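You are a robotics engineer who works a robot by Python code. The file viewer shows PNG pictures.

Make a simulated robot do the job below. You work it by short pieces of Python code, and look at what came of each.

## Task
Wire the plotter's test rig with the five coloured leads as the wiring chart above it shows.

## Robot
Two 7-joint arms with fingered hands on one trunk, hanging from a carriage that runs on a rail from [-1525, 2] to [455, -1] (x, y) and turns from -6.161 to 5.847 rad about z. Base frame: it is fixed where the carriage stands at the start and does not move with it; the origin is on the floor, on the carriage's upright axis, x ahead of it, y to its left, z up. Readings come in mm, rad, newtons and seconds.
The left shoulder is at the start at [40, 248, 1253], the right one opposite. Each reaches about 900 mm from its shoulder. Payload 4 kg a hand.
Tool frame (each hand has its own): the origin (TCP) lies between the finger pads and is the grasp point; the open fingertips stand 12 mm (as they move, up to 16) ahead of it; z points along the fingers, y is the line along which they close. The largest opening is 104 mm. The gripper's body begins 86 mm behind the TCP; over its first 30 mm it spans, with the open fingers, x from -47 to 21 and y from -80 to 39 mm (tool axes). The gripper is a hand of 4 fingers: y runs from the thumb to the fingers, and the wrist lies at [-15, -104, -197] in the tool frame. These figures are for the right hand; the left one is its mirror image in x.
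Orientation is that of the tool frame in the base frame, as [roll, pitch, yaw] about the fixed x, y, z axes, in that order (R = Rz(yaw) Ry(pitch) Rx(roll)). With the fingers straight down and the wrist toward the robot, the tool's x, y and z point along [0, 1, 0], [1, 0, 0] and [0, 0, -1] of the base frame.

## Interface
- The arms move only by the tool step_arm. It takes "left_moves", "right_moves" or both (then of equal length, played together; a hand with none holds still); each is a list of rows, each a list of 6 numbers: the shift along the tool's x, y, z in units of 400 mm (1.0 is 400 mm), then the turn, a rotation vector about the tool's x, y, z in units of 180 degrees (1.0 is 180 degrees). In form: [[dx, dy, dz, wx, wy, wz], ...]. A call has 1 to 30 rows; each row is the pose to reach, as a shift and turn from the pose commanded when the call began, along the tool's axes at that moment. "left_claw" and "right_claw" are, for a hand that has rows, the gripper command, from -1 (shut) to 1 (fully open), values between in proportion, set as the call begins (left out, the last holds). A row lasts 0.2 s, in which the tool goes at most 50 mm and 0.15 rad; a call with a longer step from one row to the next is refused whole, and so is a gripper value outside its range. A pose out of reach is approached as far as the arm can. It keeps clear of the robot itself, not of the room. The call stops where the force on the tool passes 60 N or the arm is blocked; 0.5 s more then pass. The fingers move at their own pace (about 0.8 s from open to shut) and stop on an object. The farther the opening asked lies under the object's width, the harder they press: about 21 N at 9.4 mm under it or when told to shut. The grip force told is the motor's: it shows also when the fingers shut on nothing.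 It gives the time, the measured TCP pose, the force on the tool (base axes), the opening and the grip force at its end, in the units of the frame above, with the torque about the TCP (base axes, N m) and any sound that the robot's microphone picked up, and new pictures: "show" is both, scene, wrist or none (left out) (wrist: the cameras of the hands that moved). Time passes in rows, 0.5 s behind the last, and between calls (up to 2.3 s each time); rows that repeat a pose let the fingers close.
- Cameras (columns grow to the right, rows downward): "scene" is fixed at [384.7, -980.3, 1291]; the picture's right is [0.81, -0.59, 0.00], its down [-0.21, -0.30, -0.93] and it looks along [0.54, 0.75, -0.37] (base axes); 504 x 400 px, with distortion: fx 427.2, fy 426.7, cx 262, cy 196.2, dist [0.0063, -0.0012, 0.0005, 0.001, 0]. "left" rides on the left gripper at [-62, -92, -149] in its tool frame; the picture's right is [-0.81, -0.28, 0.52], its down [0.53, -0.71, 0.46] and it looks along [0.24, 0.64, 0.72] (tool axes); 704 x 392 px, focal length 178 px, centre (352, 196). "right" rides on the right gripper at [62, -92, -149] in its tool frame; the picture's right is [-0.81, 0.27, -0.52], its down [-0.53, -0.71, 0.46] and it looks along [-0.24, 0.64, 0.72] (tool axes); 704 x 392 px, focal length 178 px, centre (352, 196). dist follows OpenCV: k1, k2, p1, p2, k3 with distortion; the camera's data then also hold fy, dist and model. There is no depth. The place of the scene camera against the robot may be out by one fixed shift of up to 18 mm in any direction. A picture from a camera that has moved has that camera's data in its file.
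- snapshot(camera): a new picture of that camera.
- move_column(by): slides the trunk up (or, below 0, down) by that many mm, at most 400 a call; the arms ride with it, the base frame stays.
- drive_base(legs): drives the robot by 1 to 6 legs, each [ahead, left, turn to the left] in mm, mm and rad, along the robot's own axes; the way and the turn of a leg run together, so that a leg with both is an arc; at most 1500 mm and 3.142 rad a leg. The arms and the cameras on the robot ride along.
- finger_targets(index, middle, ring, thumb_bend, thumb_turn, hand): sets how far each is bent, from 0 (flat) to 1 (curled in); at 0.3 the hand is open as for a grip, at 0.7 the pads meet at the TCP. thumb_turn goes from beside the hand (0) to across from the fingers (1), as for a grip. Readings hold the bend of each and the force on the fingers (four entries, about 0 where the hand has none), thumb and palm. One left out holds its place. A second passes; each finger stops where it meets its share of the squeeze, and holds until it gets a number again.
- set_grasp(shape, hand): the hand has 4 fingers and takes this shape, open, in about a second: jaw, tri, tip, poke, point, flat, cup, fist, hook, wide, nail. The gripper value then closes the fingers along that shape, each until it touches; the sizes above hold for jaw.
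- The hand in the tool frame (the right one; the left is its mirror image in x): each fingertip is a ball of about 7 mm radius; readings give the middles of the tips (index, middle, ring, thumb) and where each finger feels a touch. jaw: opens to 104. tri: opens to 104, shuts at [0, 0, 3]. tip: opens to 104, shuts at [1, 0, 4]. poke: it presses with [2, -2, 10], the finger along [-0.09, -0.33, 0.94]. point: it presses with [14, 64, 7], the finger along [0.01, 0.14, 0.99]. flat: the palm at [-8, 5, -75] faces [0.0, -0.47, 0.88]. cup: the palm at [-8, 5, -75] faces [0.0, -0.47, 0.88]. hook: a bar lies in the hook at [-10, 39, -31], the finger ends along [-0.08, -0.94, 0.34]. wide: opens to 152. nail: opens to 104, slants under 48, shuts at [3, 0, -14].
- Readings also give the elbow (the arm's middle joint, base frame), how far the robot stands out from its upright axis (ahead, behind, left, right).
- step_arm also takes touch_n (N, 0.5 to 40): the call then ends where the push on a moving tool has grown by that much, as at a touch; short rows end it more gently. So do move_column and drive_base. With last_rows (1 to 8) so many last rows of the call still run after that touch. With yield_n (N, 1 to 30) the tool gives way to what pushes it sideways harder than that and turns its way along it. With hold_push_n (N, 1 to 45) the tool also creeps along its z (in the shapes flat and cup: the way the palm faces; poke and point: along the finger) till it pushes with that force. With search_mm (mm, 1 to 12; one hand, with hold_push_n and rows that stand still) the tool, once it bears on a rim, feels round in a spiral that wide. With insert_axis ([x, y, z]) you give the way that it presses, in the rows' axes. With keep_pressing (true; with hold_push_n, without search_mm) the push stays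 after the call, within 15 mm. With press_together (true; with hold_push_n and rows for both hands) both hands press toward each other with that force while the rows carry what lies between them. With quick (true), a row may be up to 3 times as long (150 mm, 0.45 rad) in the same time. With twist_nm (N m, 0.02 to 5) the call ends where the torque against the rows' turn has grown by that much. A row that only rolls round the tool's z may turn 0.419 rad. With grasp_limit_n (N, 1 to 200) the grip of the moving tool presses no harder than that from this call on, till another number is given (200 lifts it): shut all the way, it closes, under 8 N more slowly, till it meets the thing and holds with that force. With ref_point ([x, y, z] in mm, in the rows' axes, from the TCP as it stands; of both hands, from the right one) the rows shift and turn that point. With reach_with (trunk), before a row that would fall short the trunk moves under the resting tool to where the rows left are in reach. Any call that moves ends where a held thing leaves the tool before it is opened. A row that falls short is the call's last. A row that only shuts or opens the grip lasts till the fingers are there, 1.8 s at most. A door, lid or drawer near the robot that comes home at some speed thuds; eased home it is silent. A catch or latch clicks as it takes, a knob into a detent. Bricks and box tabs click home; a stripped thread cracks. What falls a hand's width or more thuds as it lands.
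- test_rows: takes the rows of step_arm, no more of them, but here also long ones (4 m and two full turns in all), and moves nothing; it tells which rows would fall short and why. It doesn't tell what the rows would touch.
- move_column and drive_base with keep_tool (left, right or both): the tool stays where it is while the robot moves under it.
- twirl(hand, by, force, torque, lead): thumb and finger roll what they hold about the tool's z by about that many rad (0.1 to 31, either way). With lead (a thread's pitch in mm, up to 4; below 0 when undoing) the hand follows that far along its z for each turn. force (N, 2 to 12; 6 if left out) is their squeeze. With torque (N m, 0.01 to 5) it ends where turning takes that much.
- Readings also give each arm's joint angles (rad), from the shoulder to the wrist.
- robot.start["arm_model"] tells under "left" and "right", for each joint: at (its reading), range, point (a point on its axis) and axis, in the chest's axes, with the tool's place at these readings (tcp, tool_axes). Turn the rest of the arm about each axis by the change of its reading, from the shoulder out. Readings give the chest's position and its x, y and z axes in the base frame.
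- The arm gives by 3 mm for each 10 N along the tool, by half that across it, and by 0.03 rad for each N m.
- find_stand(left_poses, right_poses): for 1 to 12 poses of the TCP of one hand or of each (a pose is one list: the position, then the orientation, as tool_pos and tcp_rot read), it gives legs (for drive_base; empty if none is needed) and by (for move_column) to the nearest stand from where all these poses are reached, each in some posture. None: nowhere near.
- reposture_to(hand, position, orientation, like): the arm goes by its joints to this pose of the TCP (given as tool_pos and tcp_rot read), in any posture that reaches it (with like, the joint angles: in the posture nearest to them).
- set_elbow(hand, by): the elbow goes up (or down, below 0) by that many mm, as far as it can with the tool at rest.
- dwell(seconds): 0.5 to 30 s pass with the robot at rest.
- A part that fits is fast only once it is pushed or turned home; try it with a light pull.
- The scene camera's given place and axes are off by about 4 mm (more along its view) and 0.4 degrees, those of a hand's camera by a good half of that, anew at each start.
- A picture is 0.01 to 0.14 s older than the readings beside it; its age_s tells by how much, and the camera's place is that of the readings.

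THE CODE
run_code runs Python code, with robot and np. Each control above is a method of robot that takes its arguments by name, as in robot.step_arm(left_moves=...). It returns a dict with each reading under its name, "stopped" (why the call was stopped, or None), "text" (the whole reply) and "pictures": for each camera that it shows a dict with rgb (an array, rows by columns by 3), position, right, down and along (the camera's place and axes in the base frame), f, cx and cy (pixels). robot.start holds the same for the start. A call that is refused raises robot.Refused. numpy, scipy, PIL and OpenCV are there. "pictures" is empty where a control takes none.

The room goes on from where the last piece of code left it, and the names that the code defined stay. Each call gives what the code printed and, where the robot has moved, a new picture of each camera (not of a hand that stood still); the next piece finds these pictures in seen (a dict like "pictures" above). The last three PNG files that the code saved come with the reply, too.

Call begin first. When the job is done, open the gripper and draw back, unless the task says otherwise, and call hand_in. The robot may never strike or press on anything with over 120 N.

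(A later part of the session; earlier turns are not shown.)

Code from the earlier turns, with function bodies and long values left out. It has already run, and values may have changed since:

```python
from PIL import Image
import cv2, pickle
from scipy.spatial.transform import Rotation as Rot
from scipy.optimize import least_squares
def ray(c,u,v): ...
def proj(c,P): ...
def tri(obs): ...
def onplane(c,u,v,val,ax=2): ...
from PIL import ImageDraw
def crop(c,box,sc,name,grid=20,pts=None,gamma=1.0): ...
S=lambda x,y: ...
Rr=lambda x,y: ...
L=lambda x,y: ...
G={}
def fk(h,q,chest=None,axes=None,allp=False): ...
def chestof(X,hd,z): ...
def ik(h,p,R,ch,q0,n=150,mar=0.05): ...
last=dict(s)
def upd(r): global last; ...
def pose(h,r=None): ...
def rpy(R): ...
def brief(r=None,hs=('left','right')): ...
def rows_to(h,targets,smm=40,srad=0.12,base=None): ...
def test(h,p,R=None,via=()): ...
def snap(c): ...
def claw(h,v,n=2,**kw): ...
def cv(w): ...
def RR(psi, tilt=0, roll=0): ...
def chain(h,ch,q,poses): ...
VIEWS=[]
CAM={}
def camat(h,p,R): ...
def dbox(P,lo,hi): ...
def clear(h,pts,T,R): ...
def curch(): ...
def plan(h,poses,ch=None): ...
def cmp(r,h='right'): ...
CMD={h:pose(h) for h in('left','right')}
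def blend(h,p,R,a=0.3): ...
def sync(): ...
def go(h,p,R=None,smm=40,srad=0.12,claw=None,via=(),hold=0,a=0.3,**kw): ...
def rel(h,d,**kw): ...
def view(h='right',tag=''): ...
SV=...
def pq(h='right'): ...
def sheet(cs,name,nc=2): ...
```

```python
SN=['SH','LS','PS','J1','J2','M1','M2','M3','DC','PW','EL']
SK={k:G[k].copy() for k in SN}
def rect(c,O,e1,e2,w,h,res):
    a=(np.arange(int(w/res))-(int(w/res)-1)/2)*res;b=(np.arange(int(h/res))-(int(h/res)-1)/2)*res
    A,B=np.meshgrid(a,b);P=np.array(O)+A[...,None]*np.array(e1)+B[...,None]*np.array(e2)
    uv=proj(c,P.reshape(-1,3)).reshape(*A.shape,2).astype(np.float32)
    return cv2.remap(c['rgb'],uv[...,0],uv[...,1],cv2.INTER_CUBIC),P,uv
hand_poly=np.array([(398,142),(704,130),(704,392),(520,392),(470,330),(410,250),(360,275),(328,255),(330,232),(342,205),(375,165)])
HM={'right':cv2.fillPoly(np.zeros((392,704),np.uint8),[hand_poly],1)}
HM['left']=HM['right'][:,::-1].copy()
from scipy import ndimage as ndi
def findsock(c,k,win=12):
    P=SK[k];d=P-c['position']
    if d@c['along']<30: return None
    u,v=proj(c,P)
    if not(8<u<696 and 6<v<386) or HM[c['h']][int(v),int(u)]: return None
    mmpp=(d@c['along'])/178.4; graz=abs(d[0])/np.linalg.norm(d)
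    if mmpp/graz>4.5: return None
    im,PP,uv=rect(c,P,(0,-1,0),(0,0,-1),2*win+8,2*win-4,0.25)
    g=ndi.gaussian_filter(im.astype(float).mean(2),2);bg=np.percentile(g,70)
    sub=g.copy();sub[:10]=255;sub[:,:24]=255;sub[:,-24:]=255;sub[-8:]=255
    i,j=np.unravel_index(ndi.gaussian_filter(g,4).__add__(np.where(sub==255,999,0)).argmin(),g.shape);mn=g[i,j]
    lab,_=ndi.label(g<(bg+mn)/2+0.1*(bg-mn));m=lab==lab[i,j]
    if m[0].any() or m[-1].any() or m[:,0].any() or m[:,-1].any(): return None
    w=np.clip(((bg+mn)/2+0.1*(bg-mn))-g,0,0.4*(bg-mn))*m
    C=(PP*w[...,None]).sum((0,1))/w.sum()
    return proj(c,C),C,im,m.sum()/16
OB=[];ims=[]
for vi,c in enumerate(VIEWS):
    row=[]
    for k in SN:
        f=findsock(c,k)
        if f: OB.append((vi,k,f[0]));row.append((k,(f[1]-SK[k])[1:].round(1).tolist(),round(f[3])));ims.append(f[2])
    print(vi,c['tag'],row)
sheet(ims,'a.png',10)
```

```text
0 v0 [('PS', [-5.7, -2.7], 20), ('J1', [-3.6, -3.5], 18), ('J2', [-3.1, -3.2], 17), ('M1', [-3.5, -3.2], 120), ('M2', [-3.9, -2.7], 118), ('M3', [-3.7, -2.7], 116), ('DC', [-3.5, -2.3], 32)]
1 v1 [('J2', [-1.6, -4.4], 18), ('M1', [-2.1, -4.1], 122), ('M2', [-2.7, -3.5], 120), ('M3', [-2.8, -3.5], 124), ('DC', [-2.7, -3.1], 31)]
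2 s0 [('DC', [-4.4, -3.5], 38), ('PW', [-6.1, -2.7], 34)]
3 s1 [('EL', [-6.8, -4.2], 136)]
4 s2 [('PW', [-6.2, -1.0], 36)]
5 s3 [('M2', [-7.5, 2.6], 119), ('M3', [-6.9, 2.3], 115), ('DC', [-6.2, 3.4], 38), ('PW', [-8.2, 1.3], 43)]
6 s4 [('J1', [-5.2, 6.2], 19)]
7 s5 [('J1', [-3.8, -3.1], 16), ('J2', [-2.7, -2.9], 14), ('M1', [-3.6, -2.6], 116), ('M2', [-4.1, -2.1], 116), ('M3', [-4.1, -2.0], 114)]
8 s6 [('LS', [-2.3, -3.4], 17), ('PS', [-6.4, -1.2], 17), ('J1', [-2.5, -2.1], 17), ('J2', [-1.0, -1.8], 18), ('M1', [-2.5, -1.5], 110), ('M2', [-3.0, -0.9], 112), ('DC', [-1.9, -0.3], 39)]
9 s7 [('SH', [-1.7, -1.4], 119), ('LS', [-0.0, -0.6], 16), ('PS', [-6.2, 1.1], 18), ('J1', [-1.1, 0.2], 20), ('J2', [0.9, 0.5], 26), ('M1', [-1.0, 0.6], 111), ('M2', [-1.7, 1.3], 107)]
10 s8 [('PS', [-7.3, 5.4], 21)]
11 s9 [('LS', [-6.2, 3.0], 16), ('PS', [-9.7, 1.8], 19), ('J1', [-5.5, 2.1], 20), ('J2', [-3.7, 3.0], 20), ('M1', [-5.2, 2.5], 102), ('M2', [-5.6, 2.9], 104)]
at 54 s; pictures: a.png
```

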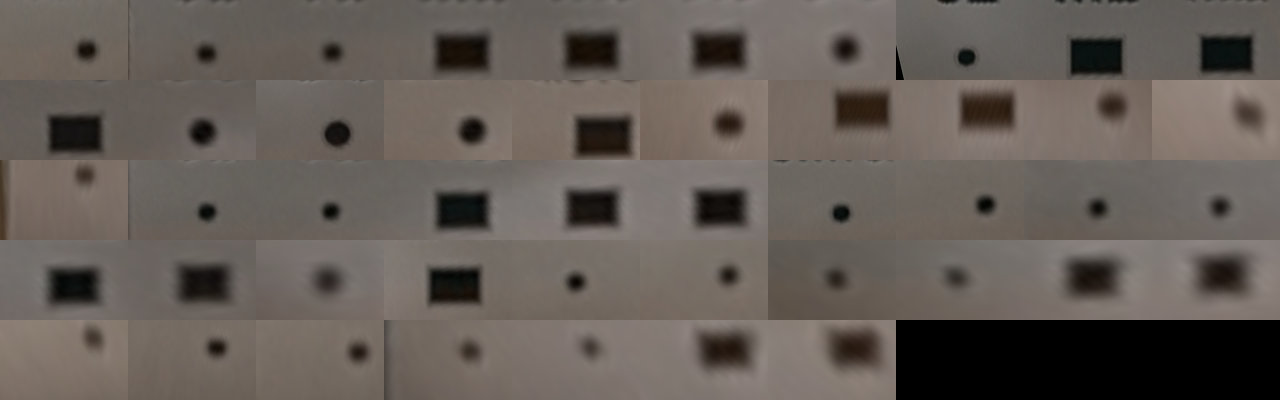

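```python
def camM(c): return np.array([c['right'],c['down'],c['along']]).T
# nominal mount from all views
for h in ('right',):
    vs=[c for c in VIEWS if c['h']==h]
    o=np.mean([c['pose'][1].T@(c['position']-c['pose'][0]) for c in vs],0)
    M=Rot.from_matrix([c['pose'][1].T@camM(c) for c in vs]).mean().as_matrix()
    print(o,M);CAM[h]=(np.array([62,-92,-149.]),M)
NOM={h:CAM[h] for h in CAM}
def tpose(c):
    o,M=NOM[c['h']];Rc=camM(c)@M.T
    Rs=[Rc,c['pose'][1]]+([c['cmd'][1]] if 'cmd' in c else [])
    R=Rot.from_matrix(Rs).mean().as_matrix()
    ps=[c['position']-R@o,c['pose'][0]]+([c['cmd'][0]] if 'cmd' in c else [])
    return np.mean(ps,0),R
def mk(c,p,R,mount):
    o,M=mount;A=R@M
    d=dict(c);d.update(position=p+R@o,right=A[:,0],down=A[:,1],along=A[:,2],tp=(p,R));return d
def rv(v): return Rot.from_rotvec(v).as_matrix()
def bundle(OB,extra=()):
    vis=sorted({o[0] for o in OB}|{o[0] for o in extra});TP={v:tpose(VIEWS[v]) for v in vis}
    en=sorted({o[1] for o in extra});hs=['right','left']
    def un(x):
        mo={h:(NOM[h][0]+x[6*i:6*i+3],NOM[h][1]@rv(x[6*i+3:6*i+6]/1000)) for i,h in enumerate(hs)}
        n=12;sk={k:SK[k]+x[n+3*i:n+3*i+3] for i,k in enumerate(SN)};n+=33
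        for i,k in enumerate(en): sk[k]=G[k]+x[n+3*i:n+3*i+3]
        n+=3*len(en)
        cs={v:mk(VIEWS[v],TP[v][0]+x[n+6*i:n+6*i+3],rv(x[n+6*i+3:n+6*i+6]/1000)@TP[v][1],mo[VIEWS[v]['h']]) for i,v in enumerate(vis)}
        return mo,sk,cs,n
    def f(x):
        mo,sk,cs,n=un(x)
        r=[(proj(cs[v],sk[k])-uv)/0.25 for v,k,uv in OB]+[(proj(cs[v],sk[k])-uv)/0.5 for v,k,uv in extra]
        r+=[x[0:3]/2,x[3:6]/4,x[6:9]/2,x[9:12]/4,(x[n:].reshape(-1,6)/[.6,.6,.6,2,2,2]).ravel()]
        A=np.array([sk[k] for k in SN]);B=np.c_[np.ones(11),A[:,1]]
        r+=[(A[:,0]-B@np.linalg.lstsq(B,A[:,0],rcond=None)[0])/0.3,(A[:,2]-A[:,2].mean())/0.3]
        return np.concatenate(r)
    so=least_squares(f,np.zeros(45+3*len(en)+6*len(vis)),loss='soft_l1')
    mo,sk,cs,n=un(so.x);sd=np.sqrt(np.diag(np.linalg.pinv(so.jac.T@so.jac)))
    print('mount',so.x[:12],'sd',sd[:12]);print('rms px',np.sqrt(np.mean(so.fun[:2*len(OB)]**2))*.25,'pose sd',so.x[n:].reshape(-1,6).std(0))
    return mo,sk,cs
for it in range(2):
    mo,sk,cs=bundle(OB);SK={k:sk[k] for k in SN};CAM=mo
    OB=[]
    for vi,c in enumerate(VIEWS):
        cc=cs.get(vi) or mk(c,*tpose(c),CAM[c['h']])
        for k in SN:
            f=findsock(cc,k)
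            if f: OB.append((vi,k,f[0]))
    print(len(OB))
for k in SN: print(k,SK[k])
```

```text
[  62.045  -91.561 -148.743] [[-0.81  -0.533 -0.244]
 [ 0.275 -0.713  0.645]
 [-0.517  0.455  0.724]]
mount [-3.171  1.188  0.505 -5.956  2.565  4.757 -0.    -0.     0.     0.    -0.    -0.   ] sd [0.936 0.738 1.539 2.478 2.148 2.375 2.    2.    2.    4.    4.    4.   ]
rms px 0.03416798309981738 pose sd [0.264 0.37  0.388 0.266 0.226 0.213]
55
mount [-3.181  1.158  0.611 -5.802  2.724  5.067  0.    -0.     0.     0.    -0.     0.   ] sd [0.919 0.699 1.524 2.182 2.105 2.245 2.    2.    2.    4.    4.    4.   ]
rms px 0.03519136746854637 pose sd [0.276 0.364 0.41  0.245 0.258 0.277]
55
SH [1197.415   43.311  835.913]
LS [1197.344  -41.501  835.91 ]
PS [1197.345 -116.576  835.835]
J1 [1197.18  -191.52   835.891]
J2 [1197.131 -225.5    835.87 ]
M1 [1197.079 -259.48   835.906]
M2 [1196.974 -293.454  835.91 ]
M3 [1197.019 -327.569  835.806]
DC [1197.007 -361.651  835.825]
PW [1196.885 -466.567  835.881]
EL [1196.817 -576.629  835.89 ]
at 54 s; pictures: none, as the robot has not moved
```

```python
for vi in cs: VIEWS[vi]=cs[vi]
a=crop(VIEWS[11],(370,260,480,370),8,None,gamma=0.8)
b=crop(VIEWS[10],(310,250,450,360),8,None,gamma=0.8)
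sheet([a,b],'a.png')
crop(VIEWS[9],(170,320,400,392),6,'b.png',gamma=0.8)
```

```text
at 54 s; pictures: b.png
```

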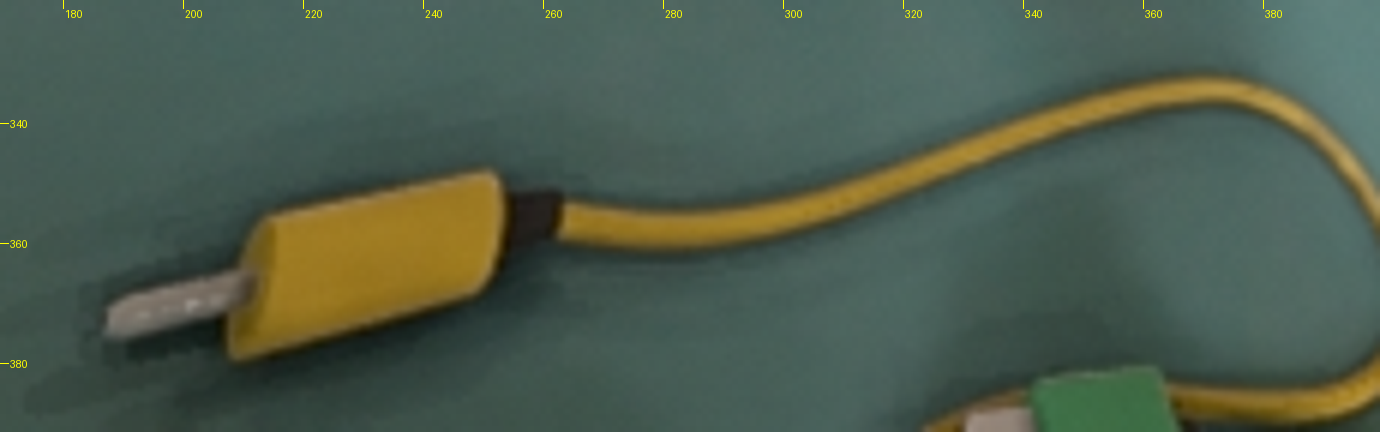

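View /workdir/runs/start0/a.png

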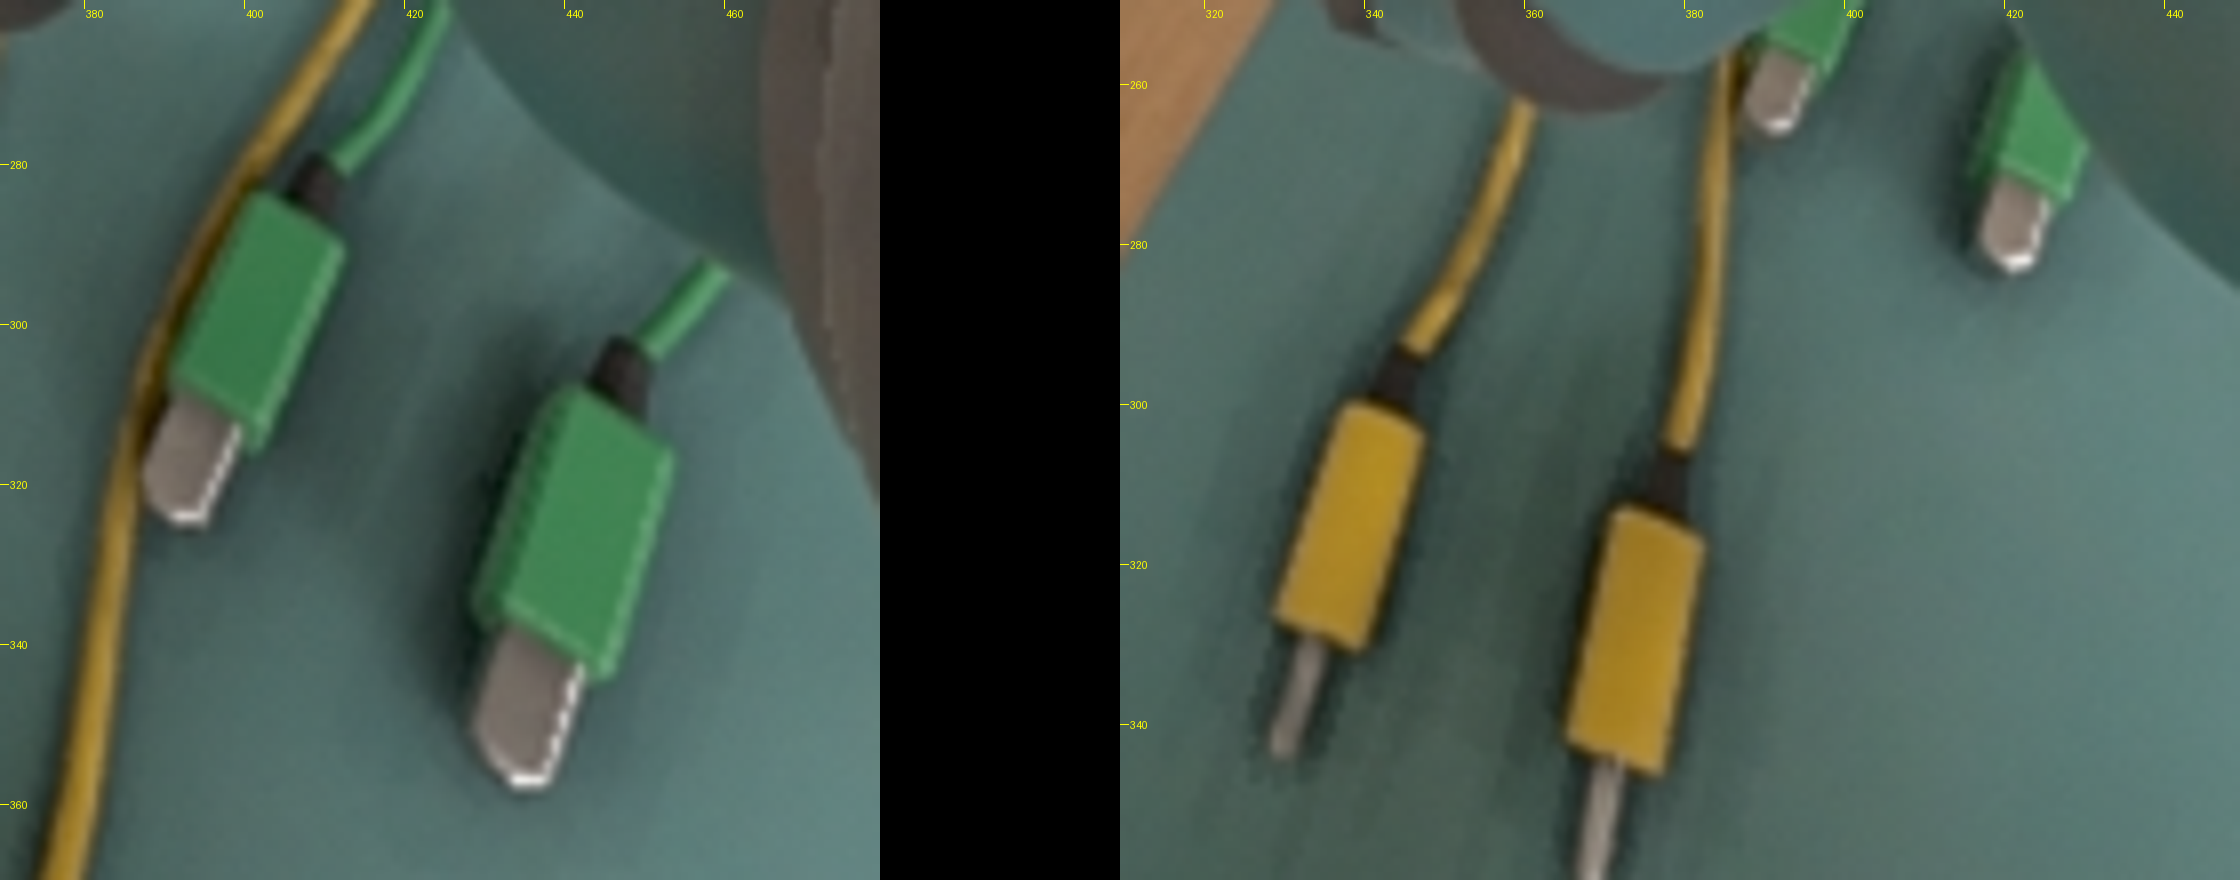

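```python
def V(h='right',tag=''):
    c=view(h,tag)
    if h!='scene': c=mk(c,*tpose(c),CAM[h]);VIEWS[-1]=c
    return c
SV2=[((1090,-120,865),RR(90,10)),((1040,-220,865),RR(90,10)),((930,-170,865),RR(90,10))]
plan('right',SV2)
for i,(p,R) in enumerate(SV2):
    go('right',p,R,hold=1,via=[((1110,-140,900),RR(50,25))] if i==0 else ());pq();V(tag='t%d'%i)
sheet(VIEWS[-3:],'a.png')
```

```text
[1090 -120  865] [ 0.    0.79 -0.12  1.92  0.44 -1.17  0.88] 0.0 elb [ 720. -399. 1021.] wr [ 986. -169. 1057.] 66 kn
   [1040 -220  865] [-0.5   0.9   0.28  2.07  0.59 -1.    0.83] 0.0 elb [ 646. -471. 1068.] wr [ 936. -269. 1057.] 86 kn
   [ 930 -170  865] [-0.67  0.61  0.26  2.4   0.31 -1.14  0.84] 0.0 elb [ 552. -440. 1028.] wr [ 826. -219. 1057.] 86 kn
right [1089.  -120.8  864.4] q [-0.003, 0.812, -0.129, 1.918, 0.449, -1.15, 0.897] elb [721.2, -404.0, 1028.3] clr 67 kn F [-0.7, -0.4, -0.6] w 15.6
right [1040.6 -220.3  863. ] q [-0.501, 0.918, 0.271, 2.065, 0.597, -0.993, 0.836] elb [652.6, -469.7, 1071.0] clr 85 kn F [0.2, -0.4, 0.4] w 15.6
right [ 930.4 -169.5  862.4] q [-0.709, 0.74, 0.237, 2.393, 0.302, -1.096, 0.981] elb [574.5, -467.8, 1056.6] clr 84 kn F [-0.5, -0.1, -0.4] w 15.6
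at 60 s; pictures: scene, right, a.png
```

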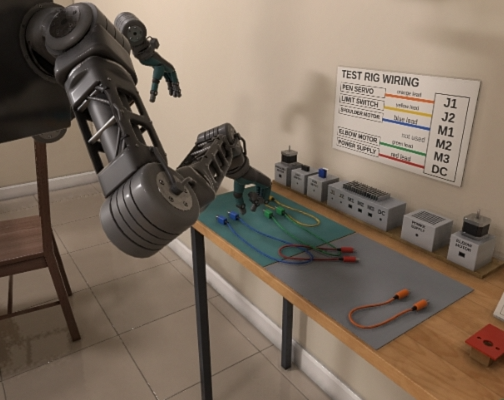

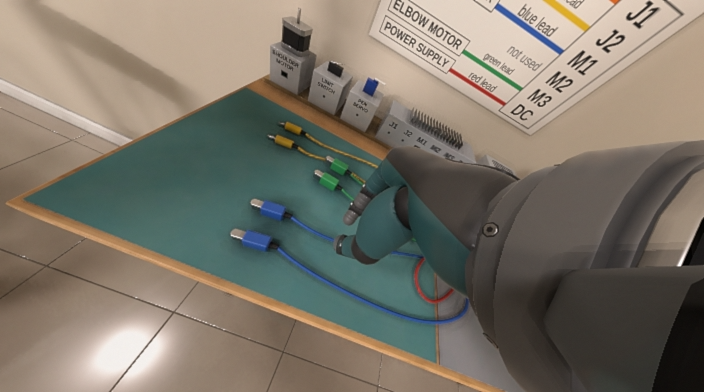

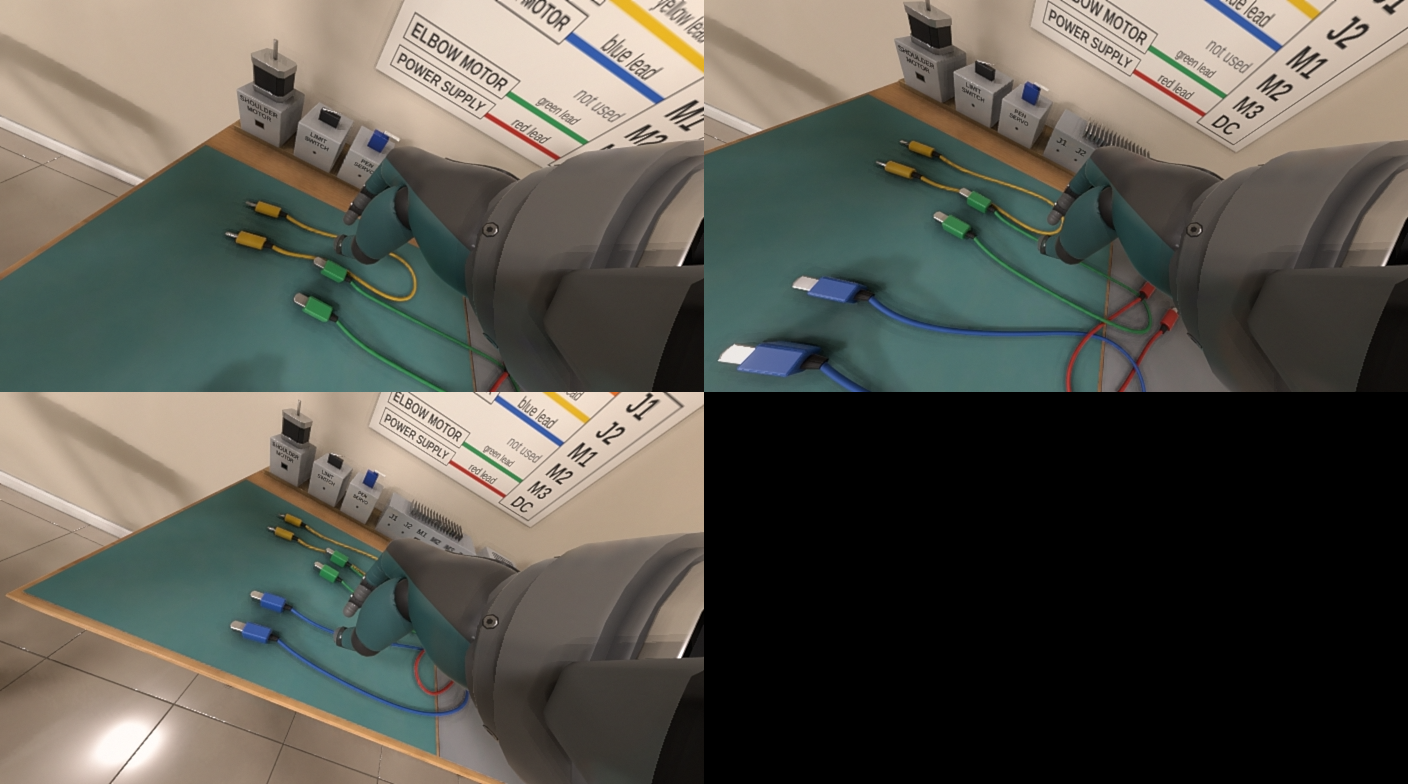

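```python
from scipy.spatial import ConvexHull
def chroma(c,col):
    I=c['rgb'].astype(float);R_,G_,B_=I[...,0],I[...,1],I[...,2];s_=I.sum(2)+40
    if col=='y': return ((R_+G_)/2-B_)/s_-0.13-np.clip(R_-1.55*G_,0,None)/s_
    if col=='g': return (G_-(0.35*R_+0.65*B_))/s_-0.085
    if col=='b': return (B_-(R_+G_)/2)/s_-0.085
    if col=='r': return (R_-G_)/s_-0.19
    if col=='o': return (R_-B_)/s_-0.22
def plugR(yaw,pitch,roll=0): return Rot.from_euler('ZYX',[yaw,-pitch,roll],degrees=True).as_matrix()
ang=np.linspace(0,2*np.pi,24,endpoint=False)
def cyl(x0,x1,r): return np.array([[x,r*np.cos(a),r*np.sin(a)] for x in(x0,x1) for a in ang])
def boxp(x0,x1,w,h,b=0.8): return np.array([[x,sy*(w/2-i*b),sz*(h/2-(1-i)*b)] for x in(x0,x1) for sy in(-1,1) for sz in(-1,1) for i in(0,1)])
def bodypts(col,d): return boxp(-d[0],0,d[1],d[2]) if col in'gb' else cyl(-d[0],0,d[1]/2)
def hull(uv): return uv[ConvexHull(uv).vertices]
def sdist(H,Q):
    E=np.roll(H,-1,0)-H;N=np.c_[E[:,1],-E[:,0]];N/=np.linalg.norm(N,axis=1)[:,None]+1e-9
    return ((Q[:,None]-H[None])*N[None]).sum(2).max(1)
def contour(c,col,H,mar=5,mask=True):
    x0,y0=np.maximum(H.min(0)-12,0).astype(int);x1,y1=(H.max(0)+12).astype(int)
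    g=chroma(c,col)[y0:y1,x0:x1].astype(np.float32)
    if min(g.shape)<5: return np.zeros((0,2))
    g=cv2.resize(g,None,fx=4,fy=4,interpolation=cv2.INTER_LINEAR)
    m=cv2.morphologyEx((g>0).astype(np.uint8),cv2.MORPH_OPEN,np.ones((3,3),np.uint8))
    cs_,_=cv2.findContours(m,cv2.RETR_EXTERNAL,cv2.CHAIN_APPROX_NONE)
    if not cs_: return np.zeros((0,2))
    ctr=((H.mean(0)-[x0,y0]+.5)*4-.5)
    k=max(cs_,key=lambda k:cv2.pointPolygonTest(k,(float(ctr[0]),float(ctr[1])),True))
    Q=(k[::3,0]+.5)/4-.5+[x0,y0]
    Q=Q[(np.abs(sdist(H,Q))<mar)&(Q[:,0]>1)&(Q[:,0]<c['rgb'].shape[1]-2)&(Q[:,1]>1)&(Q[:,1]<c['rgb'].shape[0]-2)]
    return Q
def fitplug(col,cams,P,yaw,dims,free=True,pitch=0,roll=0,zfix=None,mar=12):
    x=np.r_[P,yaw,pitch,roll,dims];x0=x.copy()
    W=lambda x:bodypts(col,x[6:])@plugR(*x[3:6]).T+x[:3]
    for m in (mar,4,2):
        Qs=[contour(c,col,hull(proj(c,W(x))),m) for c in cams]
        def f(x):
            w=W(x)
            r=[sdist(hull(proj(c,w)),Q)/0.4 for c,Q in zip(cams,Qs) if len(Q)]
            r+=[(x[6:]-x0[6:])/(2 if free else 0.01),[(x[4]-x0[4])/(5 if zfix is None else .3),(x[5]-x0[5])/(3 if col in'gb' and zfix is None else .1)]]
            if zfix is not None: r+=[[(x[2]-zfix)/0.02]]
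            return np.concatenate(r)
        so=least_squares(f,x,loss='soft_l1',diff_step=None,x_scale=1.0);x=so.x
    return x,np.sqrt(np.mean(so.fun**2))*0.4,Qs
def overlay(c,polys,sc=8,half=(45,35),ctr=None,Q=None,gamma=0.8):
    ctr=np.mean(polys[0],0) if ctr is None else np.array(ctr)
    box=(int(ctr[0]-half[0]),int(ctr[1]-half[1]));box=box+(box[0]+2*half[0],box[1]+2*half[1])
    im=crop(c,box,sc,None,grid=10,gamma=gamma);d=ImageDraw.Draw(im)
    T=lambda p:((p[0]-box[0]+.5)*sc,(p[1]-box[1]+.5)*sc)
    for H in polys: d.line([T(p) for p in list(H)+[H[0]]],fill=(255,0,255))
    if Q is not None:
        for p in Q: d.point(T(p),fill=(255,255,255))
    return im
VT={c['tag']:c for c in VIEWS}
PL={};ims=[]
for k,tags,yaw in [('y1',['s7','s8','t0','t1','t2'],98),('y2',['s8','t0','t1','t2'],98),('g1',['s9','t0','t1','t2'],85),('g2',['s9','t0','t1','t2'],85),('b1',['t1','t2'],95),('b2',['t1','t2'],95)]:
    col=k[0];cams=[VT[t] for t in tags];dims=[30,16,12] if col in'gb' else [28,12,12]
    P=G[k]+[0,-6,-4]+plugR(yaw,0)[:,0]*14
    x,e,Qs=fitplug(col,cams,P,yaw,dims);PL[k]=x;print(k,x.round(1),round(e,2))
    w=bodypts(col,x[6:])@plugR(*x[3:6]).T+x[:3]
    for c,Q in list(zip(cams,Qs))[:2]: ims.append(overlay(c,[hull(proj(c,w))],sc=5,Q=Q))
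sheet(ims,'a.png',4)
```

```text
y1 [1096.6  -17.4  808.6   98.7    2.    -0.    27.    13.6   12. ] 0.52
y2 [1056.8  -22.4  807.8   98.4    0.1   -0.    26.6   14.5   12. ] 0.47
g1 [1063.6 -119.5  809.3   85.2   -2.3    2.7   26.5   15.7   15.9] 0.6
g2 [1023.8 -116.5  809.9   85.3   -1.4   -0.    25.3   14.6   18.1] 0.63
b1 [938.8 -73.3 809.1  97.5  -3.2  -0.2  23.8  14.1  17.8] 0.57
b2 [899.  -78.6 808.1  97.9  -4.4   0.2  23.3  13.3  19. ] 0.56
at 60 s; pictures: a.png
```

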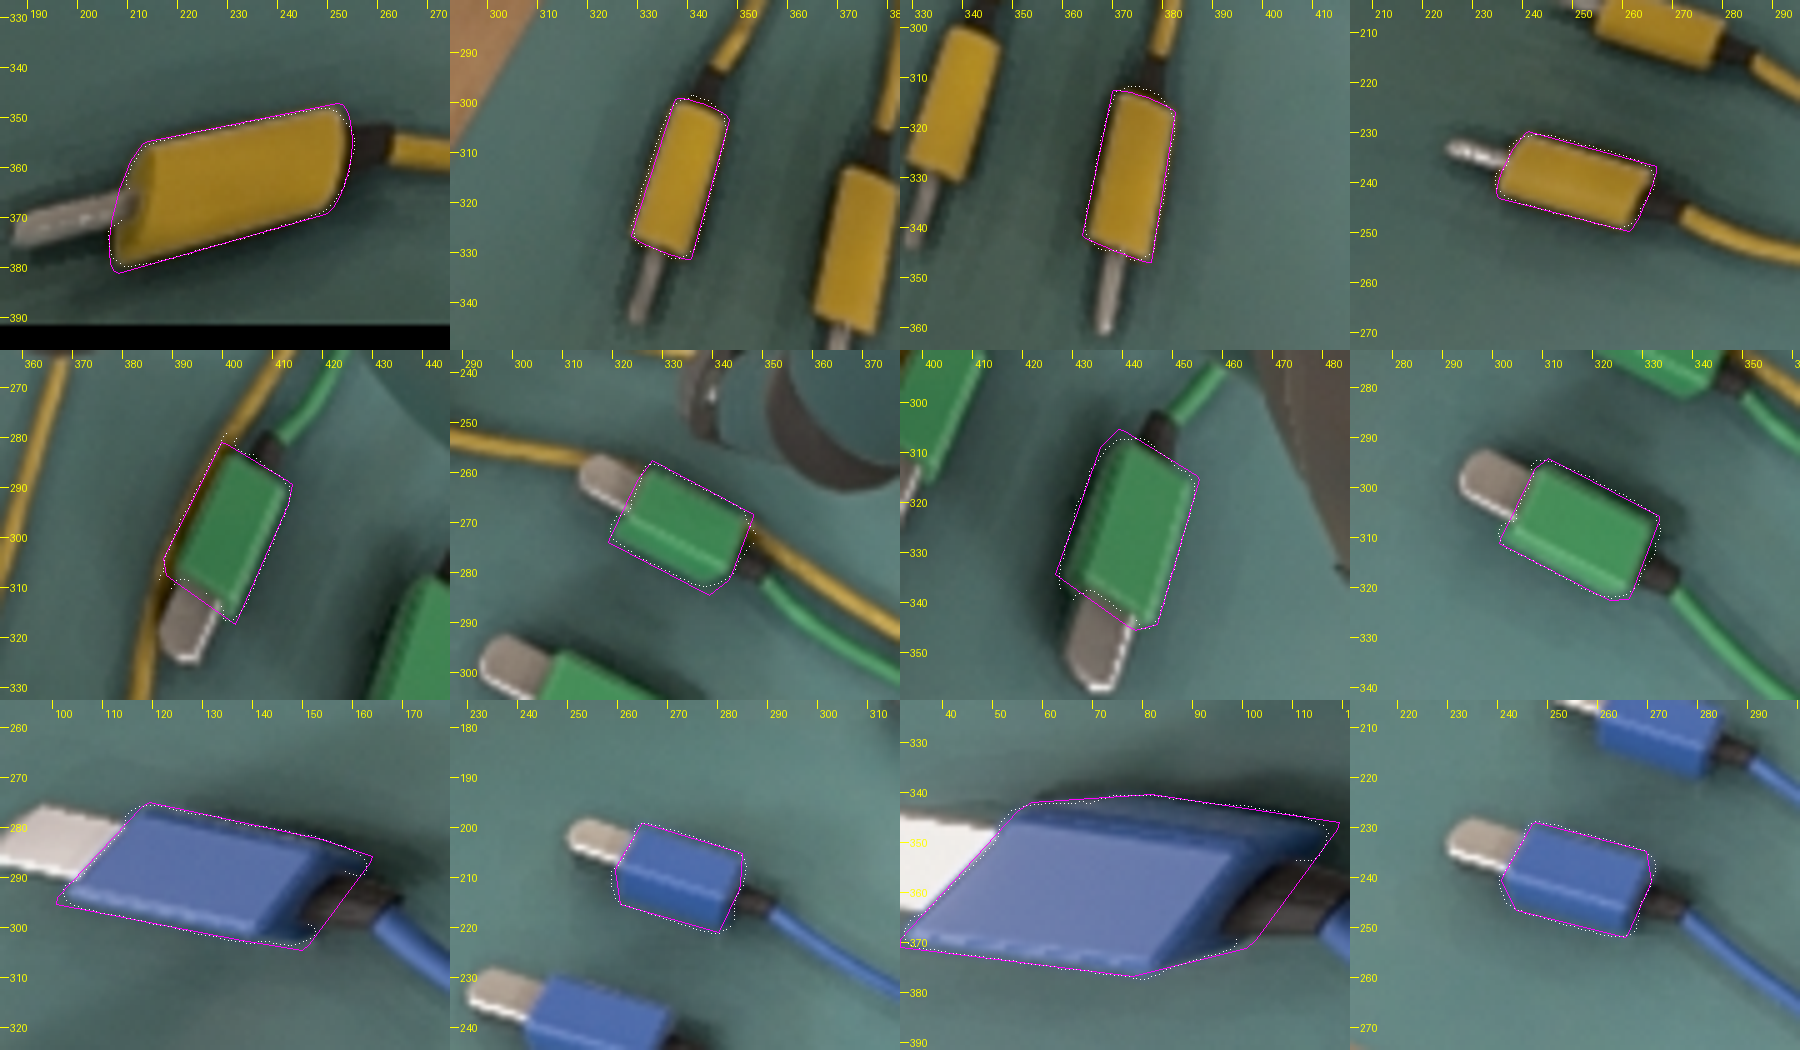

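```python
def ortho(c,O,e1,e2,w,h,res=0.125,gamma=0.8,step=5):
    im,P,uv=rect(c,O,e1,e2,w,h,res);im=(255*(im/255.)**gamma).astype(np.uint8)
    im=Image.fromarray(im);d=ImageDraw.Draw(im)
    for a in range(-int(w/2)//step*step,int(w/2)+1,step):
        for b in range(-int(h/2)//step*step,int(h/2)+1,step):
            X=(a+w/2)/res;Y=(b+h/2)/res;r_=2 if (a==0 or b==0) else 1
            d.ellipse([X-r_,Y-r_,X+r_,Y+r_],fill=(255,0,255) if r_==2 else (255,255,0))
    return im
ims=[]
for k,tags in [('g2',['s9','t0','t1']),('b2',['t1','t2']),('b1',['t1'])]:
    x=PL[k];R_=plugR(x[3],0)
    for t in tags: ims.append(ortho(VT[t],np.r_[x[:2],815.],R_[:,0],-R_[:,1],74,44))
sheet(ims,'a.png',3)
```

```text
at 60 s; pictures: a.png
```

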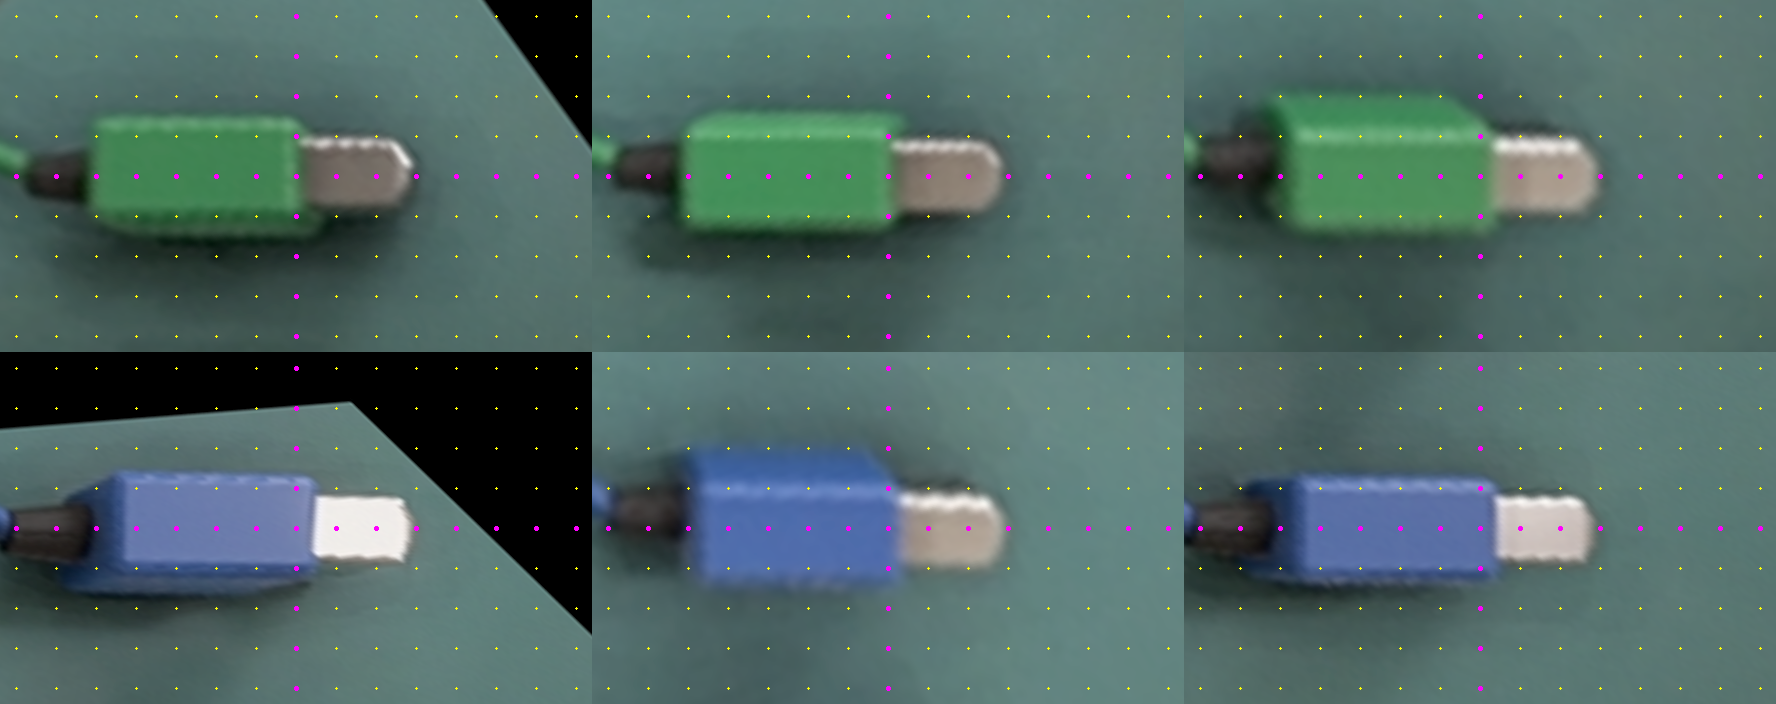

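```python
SV3=[((925,-200,885),RR(80,0,-30)),((905,-205,858),RR(72,0,-52))]
plan('right',SV3)
c=camat('right',*SV3[1]);print(c['position'],proj(c,[PL['b2'][:3],PL['b1'][:3],PL['g2'][:3]]))
test('right',*SV3[1],via=SV3[:1])
```

```text
[ 925 -200  885] [-0.82  0.09  0.12  2.45 -0.73 -0.77  0.99] 0.0 elb [ 416. -330. 1010.] wr [ 736. -182. 1004.] 108 kn
   [ 905 -205  858] [-0.83  0.17 -0.1   2.16 -1.69 -0.96  1.87] 0.0 elb [ 422. -346. 1015.] wr [ 691. -151.  897.] 54 palm
[758.777 -95.643 877.773] [[154.245 224.254]
 [169.859 200.801]
 [236.788 198.142]]
every row is in reach
right fingertips at the last pose, as now bent (base frame): [[915.0, -209.0, 869.0], [864.0, -202.0, 886.0], [851.0, -214.0, 889.0], [897.0, -203.0, 847.0]]
at 60 s; pictures: scene
```

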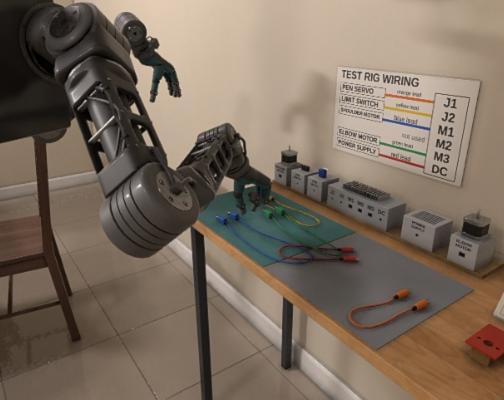

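```python
go('right',*SV3[0]);pq()
go('right',*SV3[1],hold=1);pq();c=V(tag='u0');VT['u0']=c
ims=[]
for k in ('b2','b1','g2','y2'):
    x=PL[k];R_=plugR(x[3],0)
    ims.append(ortho(c,np.r_[x[:2],809.]+R_[:,1]*4.2,-R_[:,0],(0,0,-1),74,44))
sheet(ims,'a.png',2)
crop(c,(90,170,290,270),8,'b.png')
```

```text
right [ 925.2 -200.3  884.5] q [-0.836, 0.38, 0.042, 2.449, -0.782, -0.956, 1.251] elb [460.9, -402.1, 1030.7] clr 107 kn F [0.3, -0.1, 0.5] w 15.6
right [ 903.6 -204.8  859.3] q [-0.824, 0.229, -0.131, 2.168, -1.649, -1.018, 1.854] elb [431.6, -362.0, 1014.3] clr 55 palm F [-1.6, 0.7, -0.1] w 15.6
at 63 s; pictures: scene, right, a.png, b.png
```

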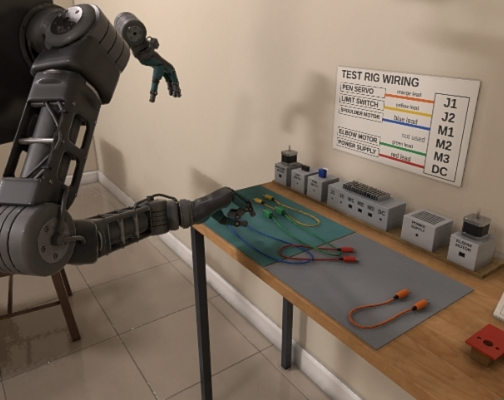

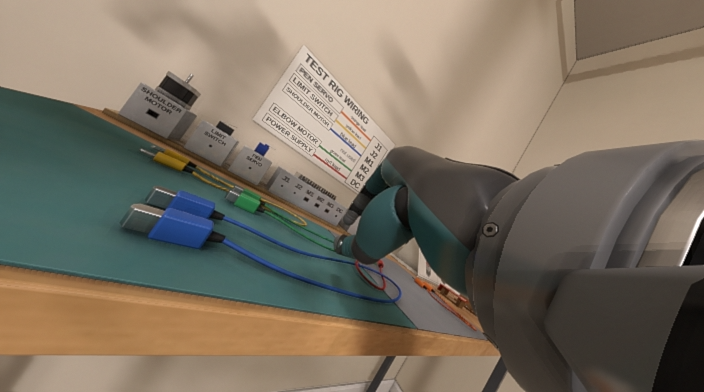

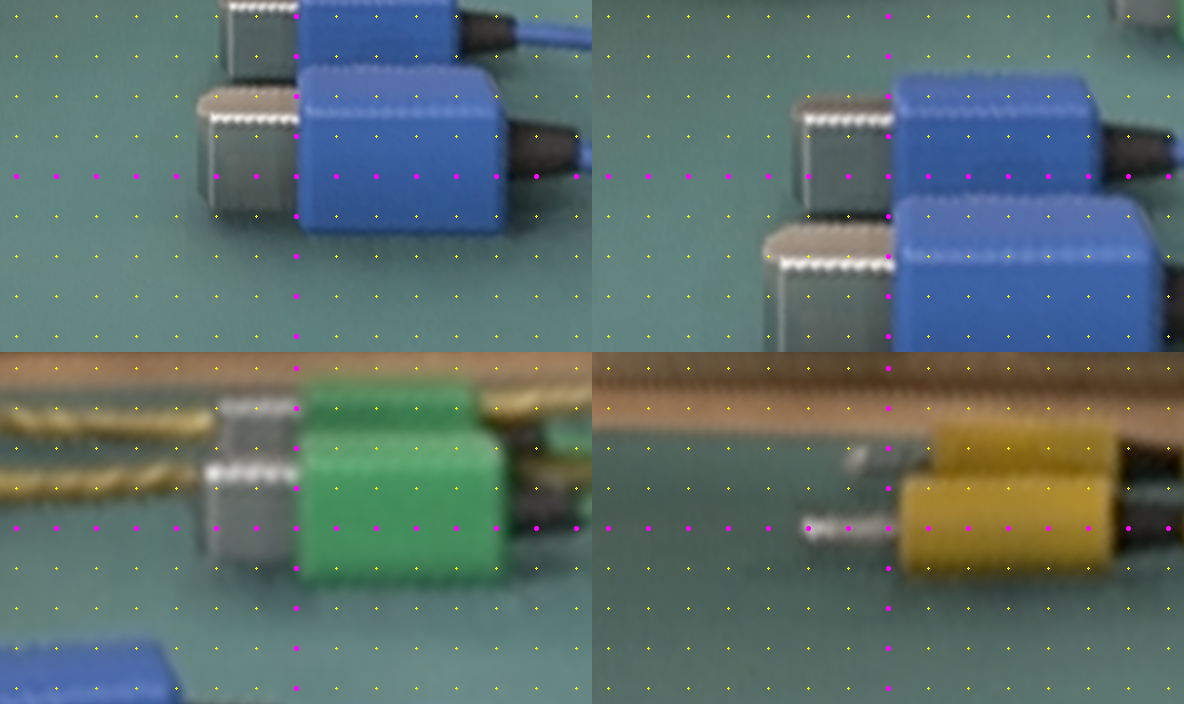

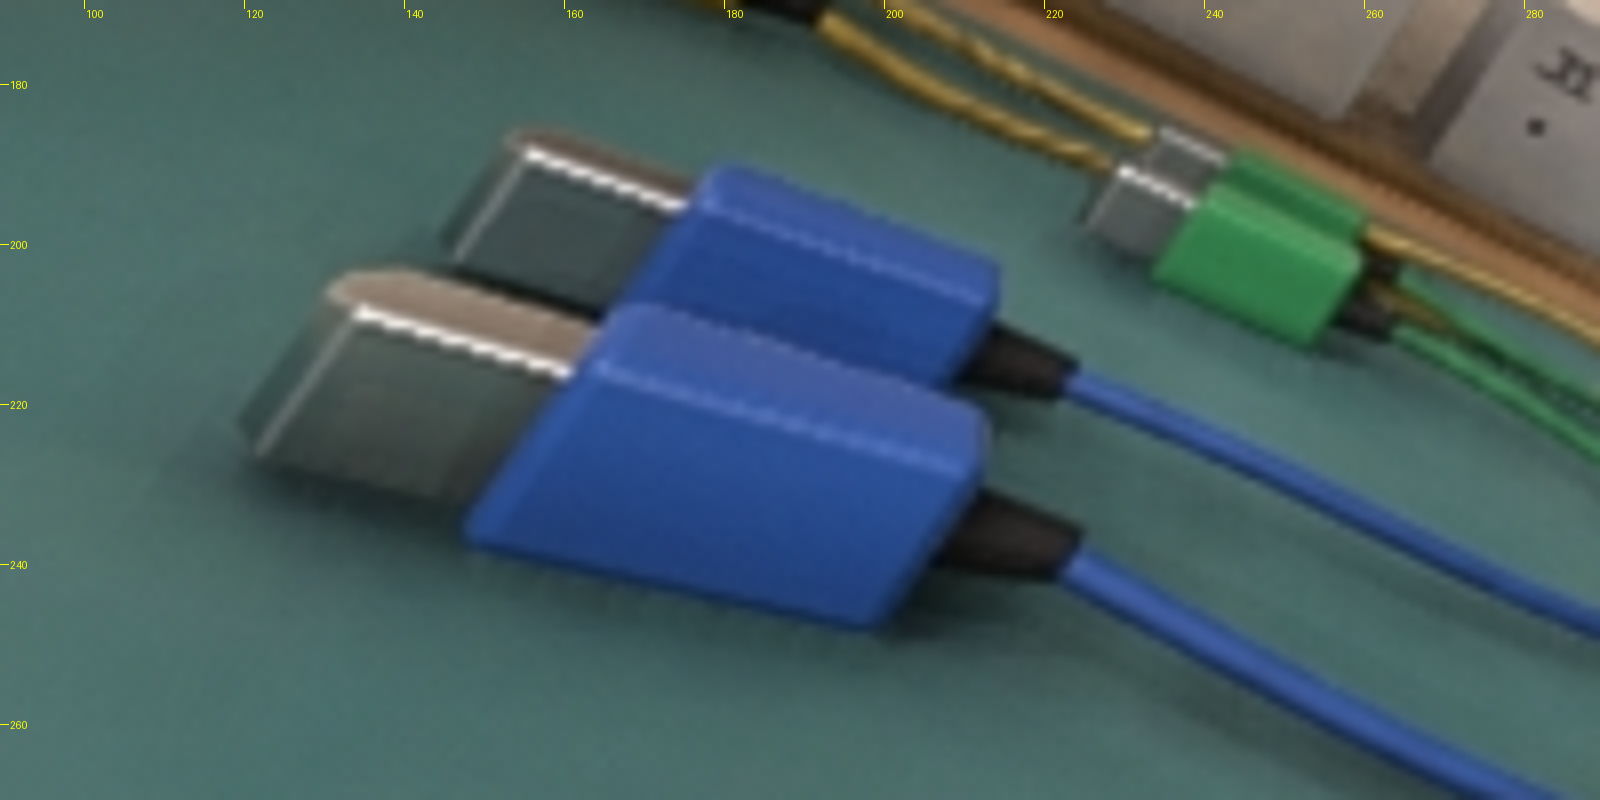

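```python
SV4=[((930,-200,920),RR(80,0,-30)),((1000,-330,900),RR(50,10)),((1030,-470,870),RR(10,20)),((960,-600,870),RR(0,20)),((1000,-380,870),RR(-45,25))]
plan('right',SV4)
for i,(p,R) in enumerate(SV4):
    go('right',p,R,hold=1);pq()
    if i: c=V(tag='w%d'%i);VT[c['tag']]=c
sheet(VIEWS[-4:],'a.png')
```

```text
[ 930 -200  920] [-0.81  0.23  0.12  2.46 -0.65 -0.92  1.  ] 0.158 elb [ 440. -366. 1013.] wr [ 744. -188. 1012.] 139 fl
   [1000 -330  900] [-0.34  0.26  0.61  2.25  0.09 -1.49  0.82] 0.0 elb [ 566. -331.  952.] wr [ 888. -300. 1092.] 121 kn
   [1030 -470  870] [-0.15  0.2   0.8   1.95 -0.2  -1.42  1.22] 0.0 elb [ 608. -295.  939.] wr [ 932. -381. 1050.] 86 kn
   [ 960 -600  870] [-0.21  0.23  1.1   1.86 -0.09 -1.35  1.13] 0.0 elb [ 591. -319.  946.] wr [ 878. -496. 1050.] 86 kn
   [1000 -380  870] [ 0.31 -0.18  0.75  1.82 -1.13 -1.75  1.91] 0.0 elb [ 685. -121.  951.] wr [1005. -238. 1042.] 83 kn
SHORT by 6.283311228961977
right [ 927.8 -199.   914.2] q [-0.827, 0.339, 0.066, 2.512, -0.764, -0.97, 1.175] elb [456.4, -396.8, 1022.9] clr 134 palm F [-0.2, -0.1, 0.6] w 15.6
right [ 999.5 -331.8  899.7] q [-0.496, 0.475, 0.567, 2.248, 0.211, -1.45, 1.056] elb [563.3, -402.5, 991.2] clr 121 kn F [0.7, 0.2, -0.4] w 15.6
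right [1030.  -471.8  870.5] q [-0.314, 0.367, 0.707, 1.948, -0.068, -1.438, 1.433] elb [588.5, -358.5, 963.7] clr 86 kn F [-0.1, -0.3, 0.1] w 15.6
right [ 961.1 -600.   870. ] q [-0.442, 0.361, 0.988, 1.861, 0.051, -1.354, 1.374] elb [555.9, -380.8, 979.3] clr 86 kn F [1.5, -0.3, 0.1] w 15.6
right [1000.5 -380.8  869.9] q [0.105, 0.108, 0.487, 1.819, -0.792, -2.018, 2.119] elb [671.0, -226.2, 936.3] clr 83 kn F [-0.5, 0.1, 0.2] w 15.6
at 71 s; pictures: scene, right, a.png
```

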